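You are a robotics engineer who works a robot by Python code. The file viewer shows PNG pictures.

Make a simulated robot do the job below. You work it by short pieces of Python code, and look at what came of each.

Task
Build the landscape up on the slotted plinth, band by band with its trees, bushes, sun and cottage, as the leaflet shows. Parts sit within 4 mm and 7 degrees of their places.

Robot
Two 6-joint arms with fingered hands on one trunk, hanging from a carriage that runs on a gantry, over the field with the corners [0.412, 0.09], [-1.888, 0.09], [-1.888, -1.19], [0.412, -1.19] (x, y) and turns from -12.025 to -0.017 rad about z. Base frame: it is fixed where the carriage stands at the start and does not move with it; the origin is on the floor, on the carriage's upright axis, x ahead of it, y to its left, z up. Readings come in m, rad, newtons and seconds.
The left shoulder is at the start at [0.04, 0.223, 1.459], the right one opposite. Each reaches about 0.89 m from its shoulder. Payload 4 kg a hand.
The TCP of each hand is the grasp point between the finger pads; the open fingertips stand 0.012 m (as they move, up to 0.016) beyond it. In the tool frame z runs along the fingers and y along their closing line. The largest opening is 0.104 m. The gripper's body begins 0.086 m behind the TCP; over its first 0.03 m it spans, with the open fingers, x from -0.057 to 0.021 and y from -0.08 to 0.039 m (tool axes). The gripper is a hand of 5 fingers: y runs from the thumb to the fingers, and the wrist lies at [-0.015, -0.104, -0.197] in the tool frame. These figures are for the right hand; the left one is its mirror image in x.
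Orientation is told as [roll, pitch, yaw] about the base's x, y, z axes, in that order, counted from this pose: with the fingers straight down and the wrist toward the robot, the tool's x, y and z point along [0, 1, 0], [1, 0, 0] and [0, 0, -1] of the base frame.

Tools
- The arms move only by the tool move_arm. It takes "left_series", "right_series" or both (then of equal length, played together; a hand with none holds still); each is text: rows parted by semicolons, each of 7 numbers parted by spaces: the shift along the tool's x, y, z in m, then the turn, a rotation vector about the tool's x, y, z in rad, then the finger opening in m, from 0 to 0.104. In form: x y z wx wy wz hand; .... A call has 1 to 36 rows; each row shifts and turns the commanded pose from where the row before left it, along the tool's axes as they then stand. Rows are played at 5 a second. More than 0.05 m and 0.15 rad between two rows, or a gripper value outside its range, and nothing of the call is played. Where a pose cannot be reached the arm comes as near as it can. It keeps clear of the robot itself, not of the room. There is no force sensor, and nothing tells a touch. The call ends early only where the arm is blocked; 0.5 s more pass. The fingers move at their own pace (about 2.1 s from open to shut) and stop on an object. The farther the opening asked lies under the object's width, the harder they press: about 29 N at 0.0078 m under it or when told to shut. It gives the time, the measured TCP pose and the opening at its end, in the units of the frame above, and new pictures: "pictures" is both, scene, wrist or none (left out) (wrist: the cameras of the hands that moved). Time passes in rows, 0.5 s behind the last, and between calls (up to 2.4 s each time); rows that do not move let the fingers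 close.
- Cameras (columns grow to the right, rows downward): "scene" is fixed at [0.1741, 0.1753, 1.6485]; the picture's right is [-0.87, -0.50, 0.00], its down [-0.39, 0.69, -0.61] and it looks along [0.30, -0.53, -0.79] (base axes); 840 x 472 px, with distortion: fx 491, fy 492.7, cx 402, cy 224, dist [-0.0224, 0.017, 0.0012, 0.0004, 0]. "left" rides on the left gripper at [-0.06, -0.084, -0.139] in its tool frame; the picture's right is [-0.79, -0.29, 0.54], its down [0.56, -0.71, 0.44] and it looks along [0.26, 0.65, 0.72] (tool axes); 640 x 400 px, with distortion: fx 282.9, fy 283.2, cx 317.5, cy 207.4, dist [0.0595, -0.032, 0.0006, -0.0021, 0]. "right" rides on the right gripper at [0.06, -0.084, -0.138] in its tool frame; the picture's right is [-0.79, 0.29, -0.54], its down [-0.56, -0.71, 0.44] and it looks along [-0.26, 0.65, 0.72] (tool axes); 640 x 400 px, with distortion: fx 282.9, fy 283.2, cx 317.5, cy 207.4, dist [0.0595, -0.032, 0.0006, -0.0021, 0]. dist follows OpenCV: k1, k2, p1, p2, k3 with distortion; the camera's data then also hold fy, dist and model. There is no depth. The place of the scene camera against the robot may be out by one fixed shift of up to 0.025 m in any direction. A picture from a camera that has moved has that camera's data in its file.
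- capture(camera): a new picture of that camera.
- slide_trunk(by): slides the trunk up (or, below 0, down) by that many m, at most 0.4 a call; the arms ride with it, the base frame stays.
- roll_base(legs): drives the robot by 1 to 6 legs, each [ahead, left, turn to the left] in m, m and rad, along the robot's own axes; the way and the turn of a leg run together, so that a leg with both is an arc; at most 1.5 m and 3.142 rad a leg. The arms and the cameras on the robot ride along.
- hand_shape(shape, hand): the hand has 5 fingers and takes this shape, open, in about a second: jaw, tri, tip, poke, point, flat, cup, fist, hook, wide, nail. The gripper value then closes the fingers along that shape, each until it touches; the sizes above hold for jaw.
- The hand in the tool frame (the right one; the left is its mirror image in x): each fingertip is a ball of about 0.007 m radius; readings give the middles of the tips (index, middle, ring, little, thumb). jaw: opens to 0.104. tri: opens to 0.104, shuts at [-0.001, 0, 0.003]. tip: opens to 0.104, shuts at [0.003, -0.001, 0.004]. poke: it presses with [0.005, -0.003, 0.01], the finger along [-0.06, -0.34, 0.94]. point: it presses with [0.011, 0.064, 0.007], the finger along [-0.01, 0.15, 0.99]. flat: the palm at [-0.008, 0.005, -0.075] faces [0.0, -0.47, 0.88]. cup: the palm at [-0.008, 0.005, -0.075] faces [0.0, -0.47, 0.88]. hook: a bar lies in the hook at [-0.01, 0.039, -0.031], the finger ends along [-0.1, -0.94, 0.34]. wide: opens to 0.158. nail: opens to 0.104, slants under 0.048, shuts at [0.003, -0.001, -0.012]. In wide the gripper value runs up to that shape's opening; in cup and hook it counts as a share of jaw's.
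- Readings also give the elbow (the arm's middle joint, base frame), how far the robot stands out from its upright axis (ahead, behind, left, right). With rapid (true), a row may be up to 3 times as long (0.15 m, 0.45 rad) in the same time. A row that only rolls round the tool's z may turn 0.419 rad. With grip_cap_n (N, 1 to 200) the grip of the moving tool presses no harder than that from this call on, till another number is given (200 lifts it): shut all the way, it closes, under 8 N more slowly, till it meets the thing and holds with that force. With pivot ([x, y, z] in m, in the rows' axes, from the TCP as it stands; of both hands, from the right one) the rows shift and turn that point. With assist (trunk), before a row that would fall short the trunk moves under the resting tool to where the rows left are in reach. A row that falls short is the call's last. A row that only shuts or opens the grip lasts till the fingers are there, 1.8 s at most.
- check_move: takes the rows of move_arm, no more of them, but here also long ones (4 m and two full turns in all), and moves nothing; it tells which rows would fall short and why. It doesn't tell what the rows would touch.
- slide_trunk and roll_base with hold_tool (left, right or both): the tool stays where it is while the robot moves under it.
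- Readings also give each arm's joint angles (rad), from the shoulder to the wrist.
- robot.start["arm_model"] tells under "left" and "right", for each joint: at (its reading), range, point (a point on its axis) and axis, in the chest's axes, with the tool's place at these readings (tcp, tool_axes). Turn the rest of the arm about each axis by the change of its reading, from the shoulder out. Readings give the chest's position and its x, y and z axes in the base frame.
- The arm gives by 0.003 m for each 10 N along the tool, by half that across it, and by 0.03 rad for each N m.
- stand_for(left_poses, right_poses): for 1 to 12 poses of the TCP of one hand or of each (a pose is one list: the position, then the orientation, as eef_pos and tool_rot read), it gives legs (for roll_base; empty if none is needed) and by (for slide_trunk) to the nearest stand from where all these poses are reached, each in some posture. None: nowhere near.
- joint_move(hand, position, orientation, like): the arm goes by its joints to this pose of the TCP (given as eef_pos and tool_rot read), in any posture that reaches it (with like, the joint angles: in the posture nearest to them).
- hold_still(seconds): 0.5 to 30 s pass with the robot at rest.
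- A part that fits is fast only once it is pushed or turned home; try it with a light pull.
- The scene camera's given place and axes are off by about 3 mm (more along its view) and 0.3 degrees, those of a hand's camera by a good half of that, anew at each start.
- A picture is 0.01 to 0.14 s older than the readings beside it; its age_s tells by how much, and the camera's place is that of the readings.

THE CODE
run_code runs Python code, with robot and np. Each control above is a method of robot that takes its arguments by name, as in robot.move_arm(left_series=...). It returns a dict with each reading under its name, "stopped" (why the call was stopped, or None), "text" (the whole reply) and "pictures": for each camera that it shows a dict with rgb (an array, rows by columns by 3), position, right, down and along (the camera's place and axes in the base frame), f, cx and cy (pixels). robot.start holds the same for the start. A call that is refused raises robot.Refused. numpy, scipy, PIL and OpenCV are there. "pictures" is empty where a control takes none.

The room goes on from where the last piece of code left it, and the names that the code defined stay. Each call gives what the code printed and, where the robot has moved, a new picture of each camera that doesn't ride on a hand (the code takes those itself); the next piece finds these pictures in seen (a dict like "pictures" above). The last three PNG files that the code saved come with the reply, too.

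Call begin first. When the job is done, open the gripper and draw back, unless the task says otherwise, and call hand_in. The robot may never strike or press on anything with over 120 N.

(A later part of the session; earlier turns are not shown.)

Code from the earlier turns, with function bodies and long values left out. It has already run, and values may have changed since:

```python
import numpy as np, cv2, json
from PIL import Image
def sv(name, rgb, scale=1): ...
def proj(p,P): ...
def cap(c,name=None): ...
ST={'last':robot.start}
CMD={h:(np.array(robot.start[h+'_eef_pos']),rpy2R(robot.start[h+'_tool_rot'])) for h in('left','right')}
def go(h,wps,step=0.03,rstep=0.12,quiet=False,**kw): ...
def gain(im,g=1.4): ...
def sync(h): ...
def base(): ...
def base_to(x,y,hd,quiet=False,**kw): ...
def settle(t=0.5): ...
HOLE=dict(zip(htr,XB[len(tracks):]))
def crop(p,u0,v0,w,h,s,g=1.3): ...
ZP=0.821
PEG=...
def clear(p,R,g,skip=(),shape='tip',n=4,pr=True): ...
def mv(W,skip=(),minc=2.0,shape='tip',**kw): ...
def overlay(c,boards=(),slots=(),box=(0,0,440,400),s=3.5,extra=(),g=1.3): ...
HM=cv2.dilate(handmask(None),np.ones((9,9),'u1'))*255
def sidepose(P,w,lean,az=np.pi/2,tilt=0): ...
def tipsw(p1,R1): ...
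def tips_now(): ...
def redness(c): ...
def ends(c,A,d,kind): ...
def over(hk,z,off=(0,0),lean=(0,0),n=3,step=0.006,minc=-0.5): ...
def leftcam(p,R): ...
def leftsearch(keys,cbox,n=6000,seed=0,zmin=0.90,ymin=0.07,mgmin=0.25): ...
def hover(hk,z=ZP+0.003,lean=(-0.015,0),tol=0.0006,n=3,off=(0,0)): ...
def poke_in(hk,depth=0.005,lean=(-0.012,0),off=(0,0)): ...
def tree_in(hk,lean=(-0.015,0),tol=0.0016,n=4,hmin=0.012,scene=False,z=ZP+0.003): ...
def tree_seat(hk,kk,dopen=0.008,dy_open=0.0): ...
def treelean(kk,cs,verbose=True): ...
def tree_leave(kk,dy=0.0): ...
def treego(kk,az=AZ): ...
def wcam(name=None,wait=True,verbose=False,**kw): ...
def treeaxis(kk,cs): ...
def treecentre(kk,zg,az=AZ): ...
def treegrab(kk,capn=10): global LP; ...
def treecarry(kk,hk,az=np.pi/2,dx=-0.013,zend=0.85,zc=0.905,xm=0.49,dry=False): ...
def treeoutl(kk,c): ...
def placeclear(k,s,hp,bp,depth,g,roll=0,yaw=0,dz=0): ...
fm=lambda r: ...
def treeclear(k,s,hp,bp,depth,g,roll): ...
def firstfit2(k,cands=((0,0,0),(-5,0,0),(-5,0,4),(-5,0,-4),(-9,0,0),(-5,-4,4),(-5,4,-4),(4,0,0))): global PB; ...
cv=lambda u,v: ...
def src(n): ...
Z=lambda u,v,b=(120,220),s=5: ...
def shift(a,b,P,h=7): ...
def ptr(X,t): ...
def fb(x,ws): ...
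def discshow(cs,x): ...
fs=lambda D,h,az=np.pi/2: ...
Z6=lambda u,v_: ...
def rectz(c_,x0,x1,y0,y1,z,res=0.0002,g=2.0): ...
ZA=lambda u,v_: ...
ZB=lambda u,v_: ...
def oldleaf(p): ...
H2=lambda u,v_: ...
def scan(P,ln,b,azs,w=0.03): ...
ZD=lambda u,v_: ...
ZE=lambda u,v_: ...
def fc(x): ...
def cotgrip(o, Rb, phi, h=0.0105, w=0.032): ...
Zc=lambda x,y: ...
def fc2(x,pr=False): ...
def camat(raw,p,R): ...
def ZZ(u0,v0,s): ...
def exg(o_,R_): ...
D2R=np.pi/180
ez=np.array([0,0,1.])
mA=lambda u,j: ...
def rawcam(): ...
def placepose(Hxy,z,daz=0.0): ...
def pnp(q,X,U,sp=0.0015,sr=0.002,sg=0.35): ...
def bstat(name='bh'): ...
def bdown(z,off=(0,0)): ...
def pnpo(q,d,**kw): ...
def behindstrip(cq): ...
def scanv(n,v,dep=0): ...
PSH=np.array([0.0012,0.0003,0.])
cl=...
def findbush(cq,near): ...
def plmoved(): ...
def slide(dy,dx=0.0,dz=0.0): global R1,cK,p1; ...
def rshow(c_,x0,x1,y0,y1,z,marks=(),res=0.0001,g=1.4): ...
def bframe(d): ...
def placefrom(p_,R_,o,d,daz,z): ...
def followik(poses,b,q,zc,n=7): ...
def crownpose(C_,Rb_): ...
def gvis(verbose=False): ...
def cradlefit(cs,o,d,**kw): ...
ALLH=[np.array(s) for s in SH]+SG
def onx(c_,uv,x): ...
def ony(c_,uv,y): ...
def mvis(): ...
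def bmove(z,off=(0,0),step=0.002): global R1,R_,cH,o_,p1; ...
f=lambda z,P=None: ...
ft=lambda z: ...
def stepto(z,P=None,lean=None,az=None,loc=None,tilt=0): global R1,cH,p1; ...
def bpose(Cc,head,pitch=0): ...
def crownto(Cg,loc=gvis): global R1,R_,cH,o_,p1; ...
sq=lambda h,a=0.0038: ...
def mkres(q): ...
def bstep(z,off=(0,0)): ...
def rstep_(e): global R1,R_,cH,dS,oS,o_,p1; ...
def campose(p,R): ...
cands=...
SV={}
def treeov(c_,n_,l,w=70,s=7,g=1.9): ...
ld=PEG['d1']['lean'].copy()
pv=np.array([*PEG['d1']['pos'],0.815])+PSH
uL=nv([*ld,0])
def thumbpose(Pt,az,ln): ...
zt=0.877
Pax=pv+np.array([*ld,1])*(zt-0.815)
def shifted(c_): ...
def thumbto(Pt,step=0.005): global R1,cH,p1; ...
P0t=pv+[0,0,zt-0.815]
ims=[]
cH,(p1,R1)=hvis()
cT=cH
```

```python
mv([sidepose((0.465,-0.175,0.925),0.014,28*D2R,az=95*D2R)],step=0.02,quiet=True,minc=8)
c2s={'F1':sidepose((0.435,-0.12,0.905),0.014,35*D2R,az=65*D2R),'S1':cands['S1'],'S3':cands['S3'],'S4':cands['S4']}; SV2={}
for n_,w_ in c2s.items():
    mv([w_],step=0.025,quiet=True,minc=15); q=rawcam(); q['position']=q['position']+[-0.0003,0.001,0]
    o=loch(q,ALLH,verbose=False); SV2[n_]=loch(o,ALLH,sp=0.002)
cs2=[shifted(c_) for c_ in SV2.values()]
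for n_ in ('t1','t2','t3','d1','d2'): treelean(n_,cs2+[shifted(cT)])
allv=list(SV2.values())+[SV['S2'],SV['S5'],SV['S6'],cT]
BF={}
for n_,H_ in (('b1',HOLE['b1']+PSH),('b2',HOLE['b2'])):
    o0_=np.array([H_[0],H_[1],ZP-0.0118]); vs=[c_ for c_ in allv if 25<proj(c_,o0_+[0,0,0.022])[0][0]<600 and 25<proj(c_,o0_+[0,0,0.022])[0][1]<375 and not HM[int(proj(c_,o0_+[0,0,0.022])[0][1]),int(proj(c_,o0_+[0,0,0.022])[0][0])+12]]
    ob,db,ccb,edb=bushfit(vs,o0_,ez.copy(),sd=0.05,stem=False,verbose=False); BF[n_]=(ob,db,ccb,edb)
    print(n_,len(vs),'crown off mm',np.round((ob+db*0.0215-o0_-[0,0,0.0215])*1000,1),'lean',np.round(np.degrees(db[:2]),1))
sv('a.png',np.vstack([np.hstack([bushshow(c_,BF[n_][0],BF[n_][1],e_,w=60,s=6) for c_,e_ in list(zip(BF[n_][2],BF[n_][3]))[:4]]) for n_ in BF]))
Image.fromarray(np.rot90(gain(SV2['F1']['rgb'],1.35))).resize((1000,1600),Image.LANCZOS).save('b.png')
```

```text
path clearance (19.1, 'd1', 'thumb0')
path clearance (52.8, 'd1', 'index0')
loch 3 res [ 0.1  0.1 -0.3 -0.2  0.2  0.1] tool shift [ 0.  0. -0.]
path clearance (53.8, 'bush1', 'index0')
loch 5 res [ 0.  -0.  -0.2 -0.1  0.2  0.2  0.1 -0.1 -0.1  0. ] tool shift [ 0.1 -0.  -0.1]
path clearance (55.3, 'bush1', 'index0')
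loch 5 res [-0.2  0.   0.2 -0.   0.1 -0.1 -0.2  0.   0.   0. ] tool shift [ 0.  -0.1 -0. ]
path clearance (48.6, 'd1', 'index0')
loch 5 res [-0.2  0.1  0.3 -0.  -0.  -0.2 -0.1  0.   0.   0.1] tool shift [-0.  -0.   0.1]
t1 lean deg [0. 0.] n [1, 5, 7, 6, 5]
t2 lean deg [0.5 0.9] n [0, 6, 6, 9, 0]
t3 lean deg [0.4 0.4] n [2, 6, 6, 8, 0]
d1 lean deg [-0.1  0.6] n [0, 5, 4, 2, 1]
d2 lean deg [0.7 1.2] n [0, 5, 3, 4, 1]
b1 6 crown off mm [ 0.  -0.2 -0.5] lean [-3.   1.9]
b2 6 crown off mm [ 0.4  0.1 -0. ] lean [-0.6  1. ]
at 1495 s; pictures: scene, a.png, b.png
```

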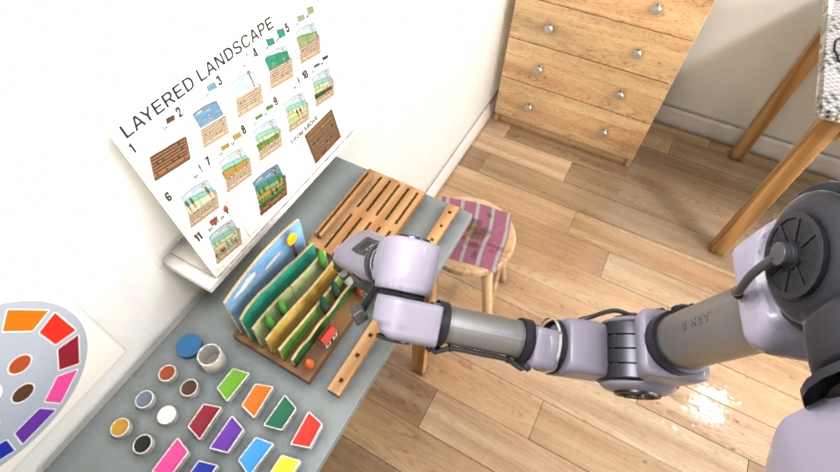

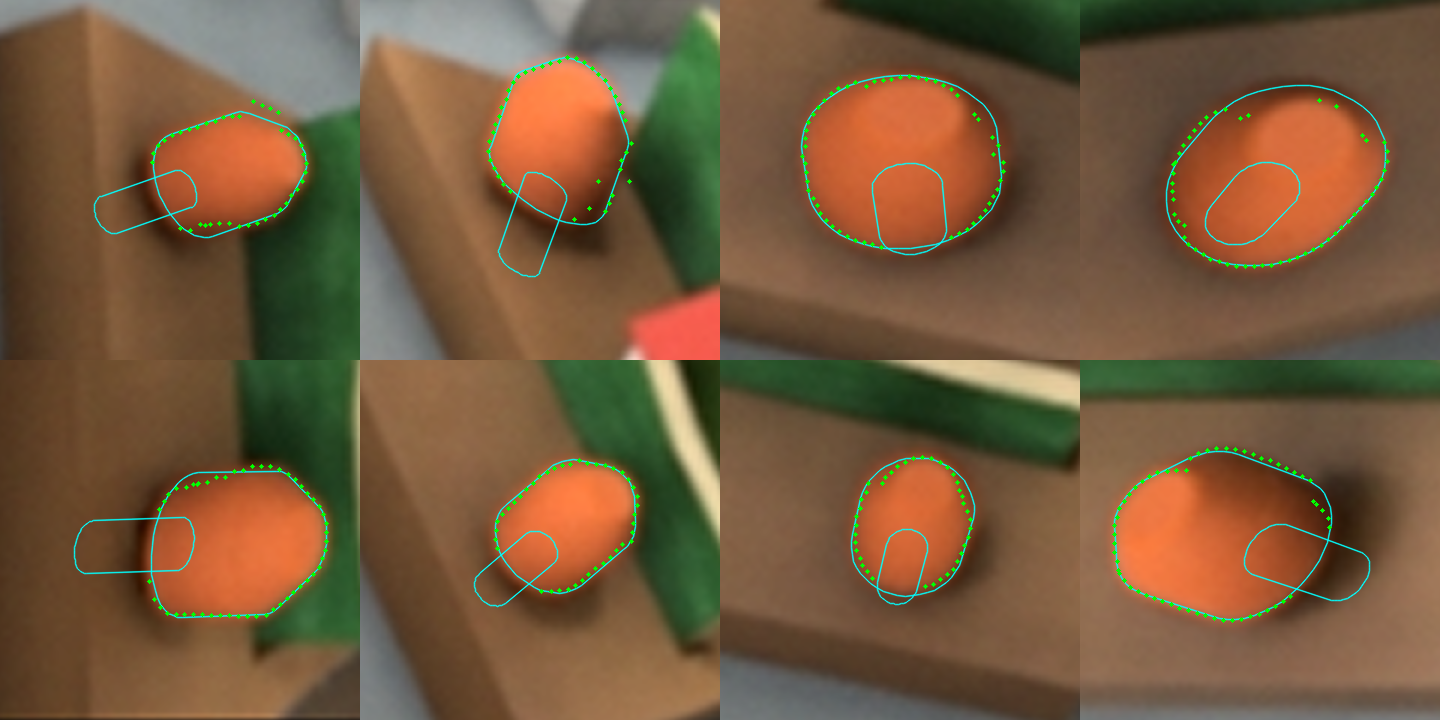

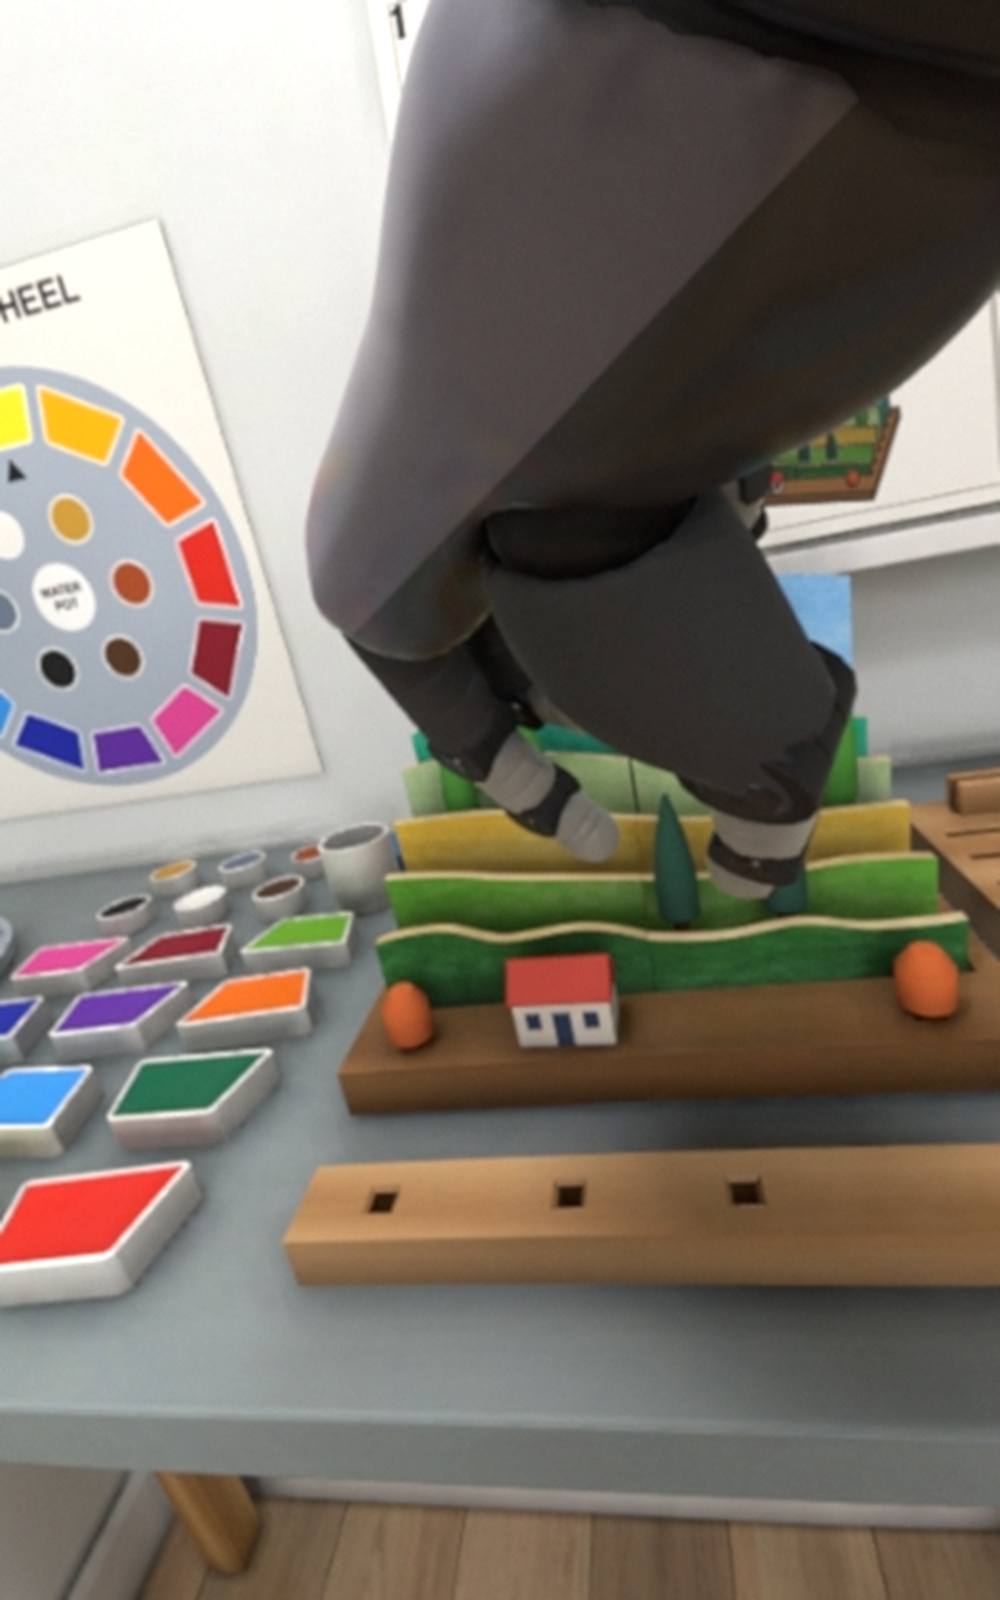

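```python
oc=np.array([*(HOLE['cot']+PSH)[:2],ZP]); ims=[]
for c_ in (SV2['F1'],SV2['S1'],SV2['S3'],SV2['S4'],SV['S5'],SV['S6']):
    u=proj(c_,oc+[0,0,0.012])[0]; ims.append(overlay(c_,box=(int(u[0])-40,int(u[1])-40,80,80),s=6,extra=cotlines(oc+[0,0,0.0005],np.eye(3))[:7],g=1.4))
sv('a.png',np.vstack([np.hstack(ims[:3]),np.hstack(ims[3:])]))
mv([sidepose((0.38,-0.19,0.95),0.014,0,az=5*D2R),sidepose((0.27,-0.22,0.98),0.014,0,az=10*D2R)],step=0.03,quiet=True,minc=20)
cw=cap('right'); cl=cap('left')
sv('b.png',np.hstack([gain(cw['rgb'],1.3),gain(cl['rgb'],1.3)])); print(ST['last']['left_eef_pos'],ST['last']['right_eef_pos'])
```

```text
path clearance (55.3, 'd1', 'index0')
right hand would fall short: row 5 (row 5: the arm can't take that pose from this posture; short by 0.032 m and 0.017 rad; the last pose is in reach with the trunk moved by 0.05 m; with assist the robot looks for a place from which the rows are in reach)
right fingertips at the last pose, as now bent (base frame): [[0.287, -0.22, 0.978], [0.262, -0.234, 1.03], [0.257, -0.25, 1.038], [0.251, -0.265, 1.044], [0.249, -0.222, 0.979]]
Traceback (most recent call last):
  File "code450", line 5, in <module>
    mv([sidepose((0.38,-0.19,0.95),0.014,0,az=5*D2R),sidepose((0.27,-0.22,0.98),0.014,0,az=10*D2R)],step=0.03,quiet=True,minc=20)
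    ~~^^^^^^^^^^^^^^^^^^^^^^^^^^^^^^^^^^^^^^^^^^^^^^^^^^^^^^^^^^^^^^^^^^^^^^^^^^^^^^^^^^^^^^^^^^^^^^^^^^^^^^^^^^^^^^^^^^^^^^^^^^^
  File "code34", line 23, in mv
    return safego('right',W,**kw)
  File "code12", line 8, in safego
    print(c['text']); raise RuntimeError('not reachable')
                      ^^^^^^^^^^^^^^^^^^^^^^^^^^^^^^^^^^^
RuntimeError: not reachable
at 1495 s; pictures: scene, a.png
```

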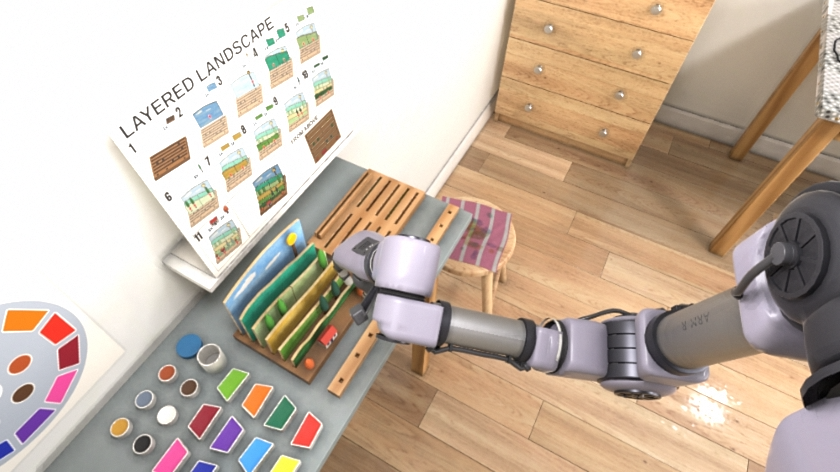

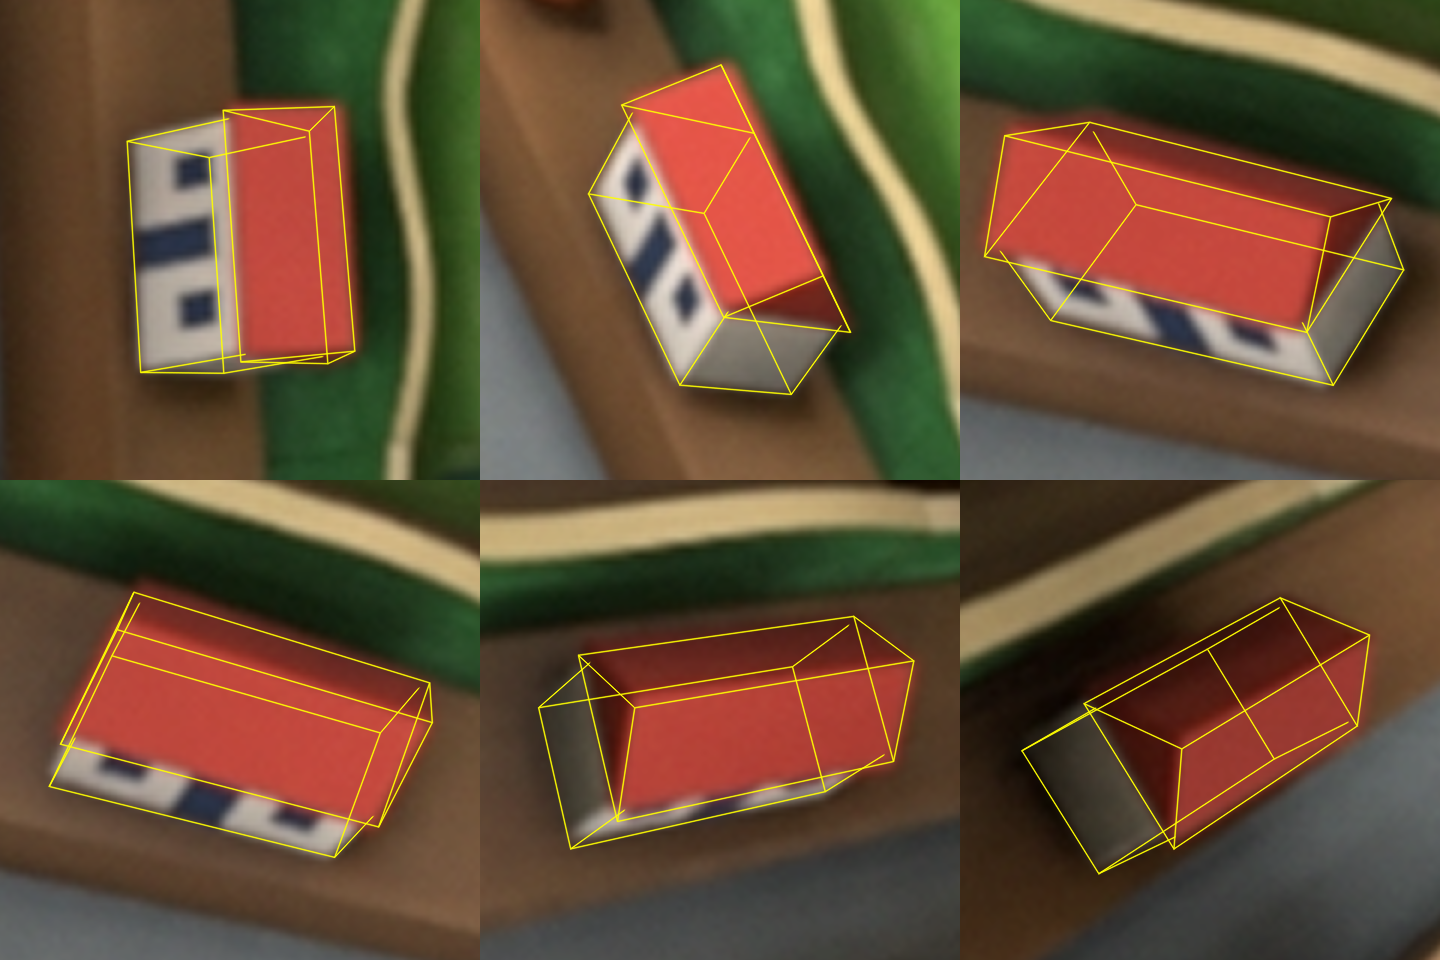

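```python
mv([sidepose((0.38,-0.20,0.94),0.014,0,az=5*D2R)],step=0.03,quiet=True,minc=20)
r=robot.slide_trunk(by=0.08); ST['last']=r; sync('left'); sync('right'); print(r['stopped'],r['right_eef_pos'])
base_to(base()[0]-0.10,base()[1],base()[2])
cw=cap('right'); cl=cap('left')
sv('b.png',np.hstack([gain(cw['rgb'],1.3),gain(cl['rgb'],1.3)])); print(ST['last']['left_eef_pos'],ST['last']['right_eef_pos'],ST['last']['stopped'])
```

```text
path clearance (54.8, 'd1', 'index0')
None [0.3787, -0.205, 1.0236]
base [-0.2194  0.0722  0.3537] right [0.2807, -0.2042, 1.0243] [0.008, -0.03, -0.212]
[-0.1181, 0.3761, 0.921] [0.2807, -0.2042, 1.0243] None
at 1499 s; pictures: scene, b.png
```

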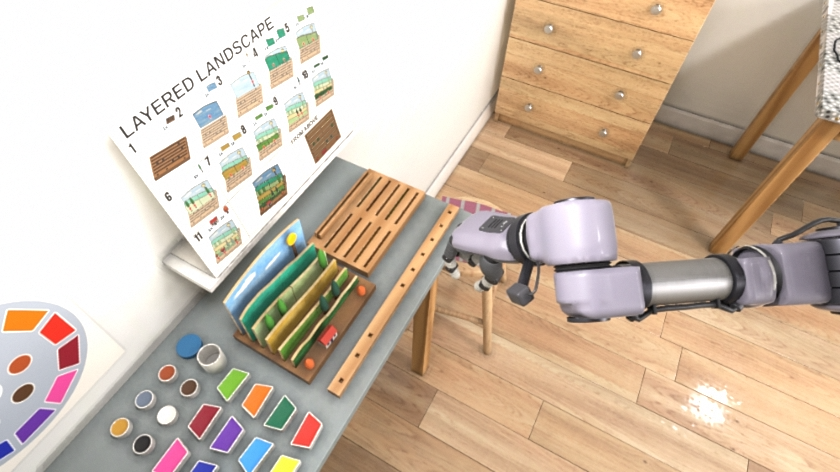

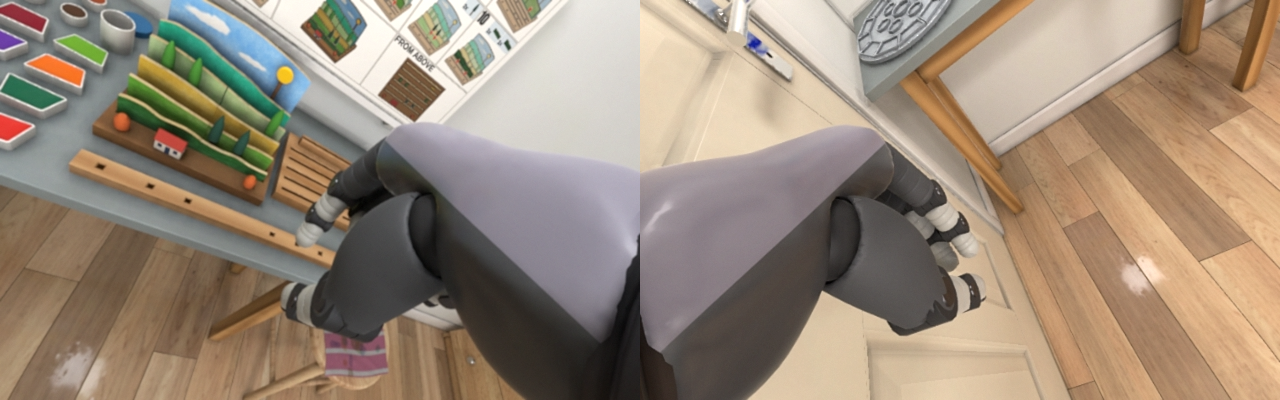

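```python
r=robot.move_arm(left_series='; '.join(['0 0 0 0 0 0 0.08']*3),right_series='; '.join(['0 0 0 0 0 0 0.09']*3),grip_cap_n=200); ST['last']=r; print(r['left_opening'],r['right_opening'],r['stopped'])
settle(5)
s1=cap('scene'); s0=robot.start['pictures']['scene']
sv('a.png',np.vstack([cv2.resize(s0['rgb'][120:472,0:560],None,fx=2,fy=2),cv2.resize(s1['rgb'][120:472,0:560],None,fx=2,fy=2)]))
cw=cap('right'); sv('c.png',crop(cw,70,0,380,220,4,1.3))
print(plmoved())
```

```text
0.0799 0.0926 None
[[ 0.1 -0.2]
 [ 0.3 -0.1]
 [ 0.   0. ]]
at 1506 s; pictures: scene, a.png, c.png
```

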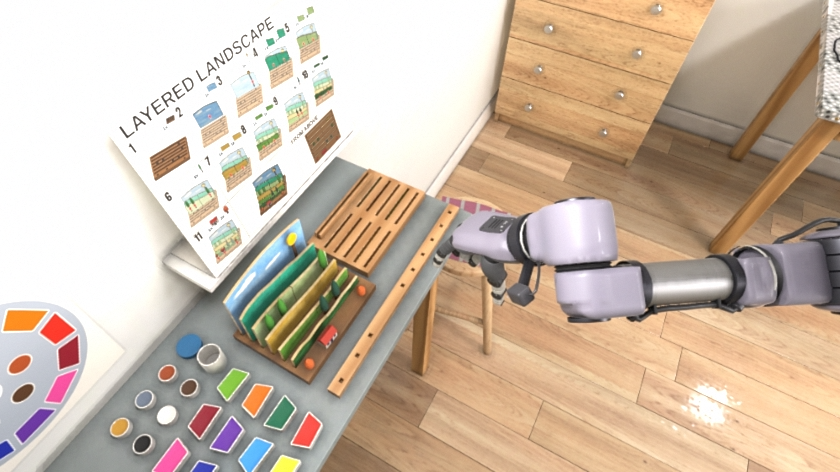

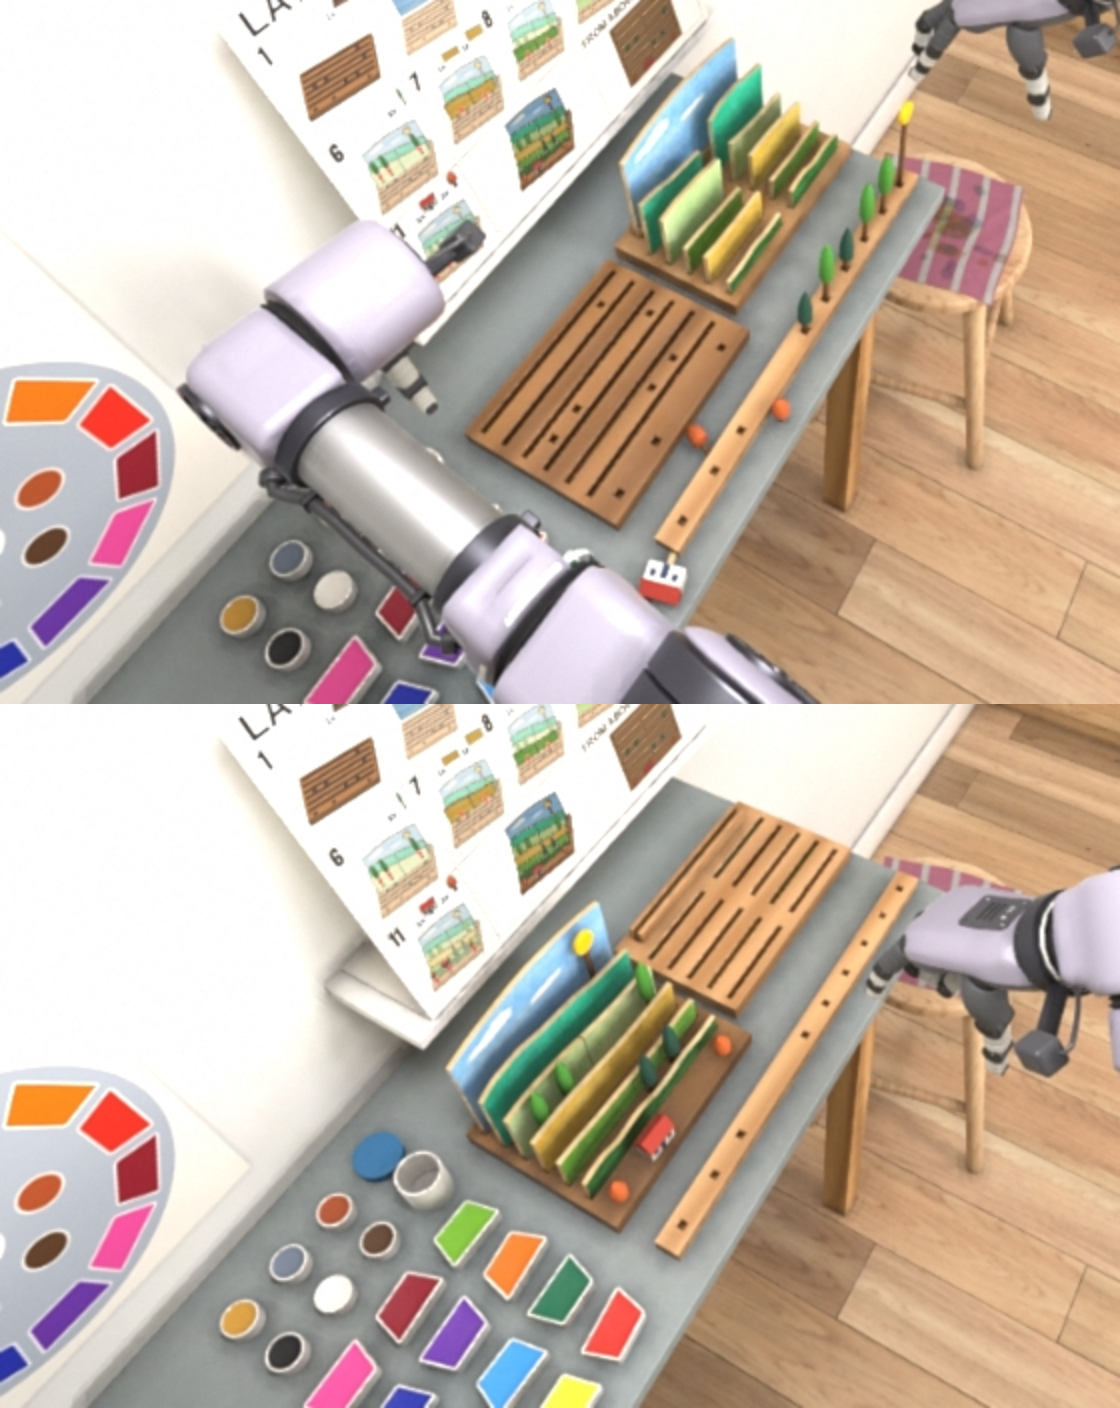

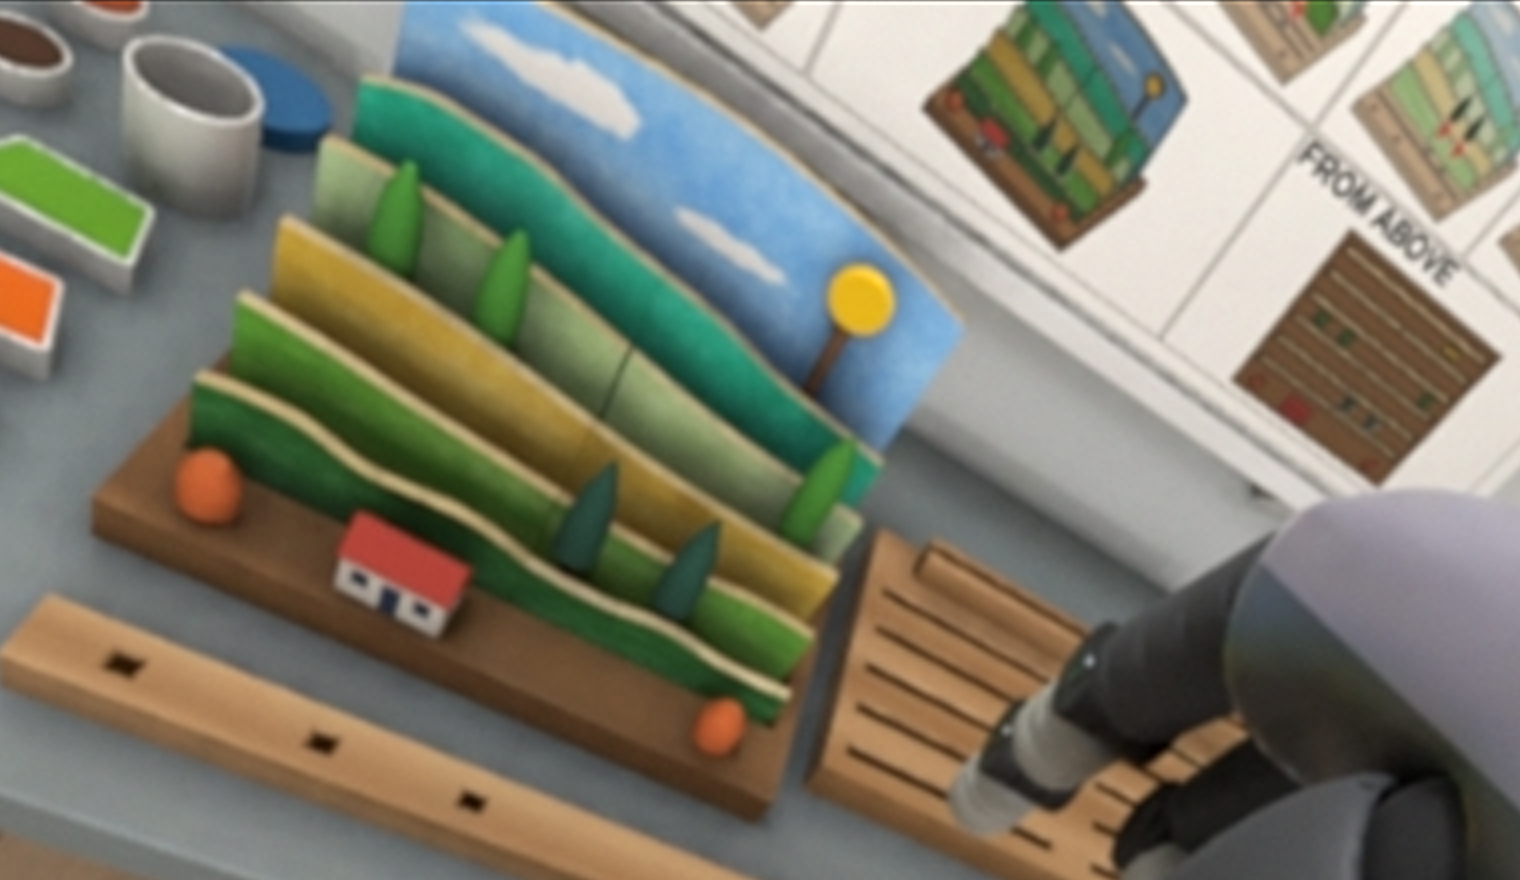

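Request:
hand_in()

```text
Handed in.
```

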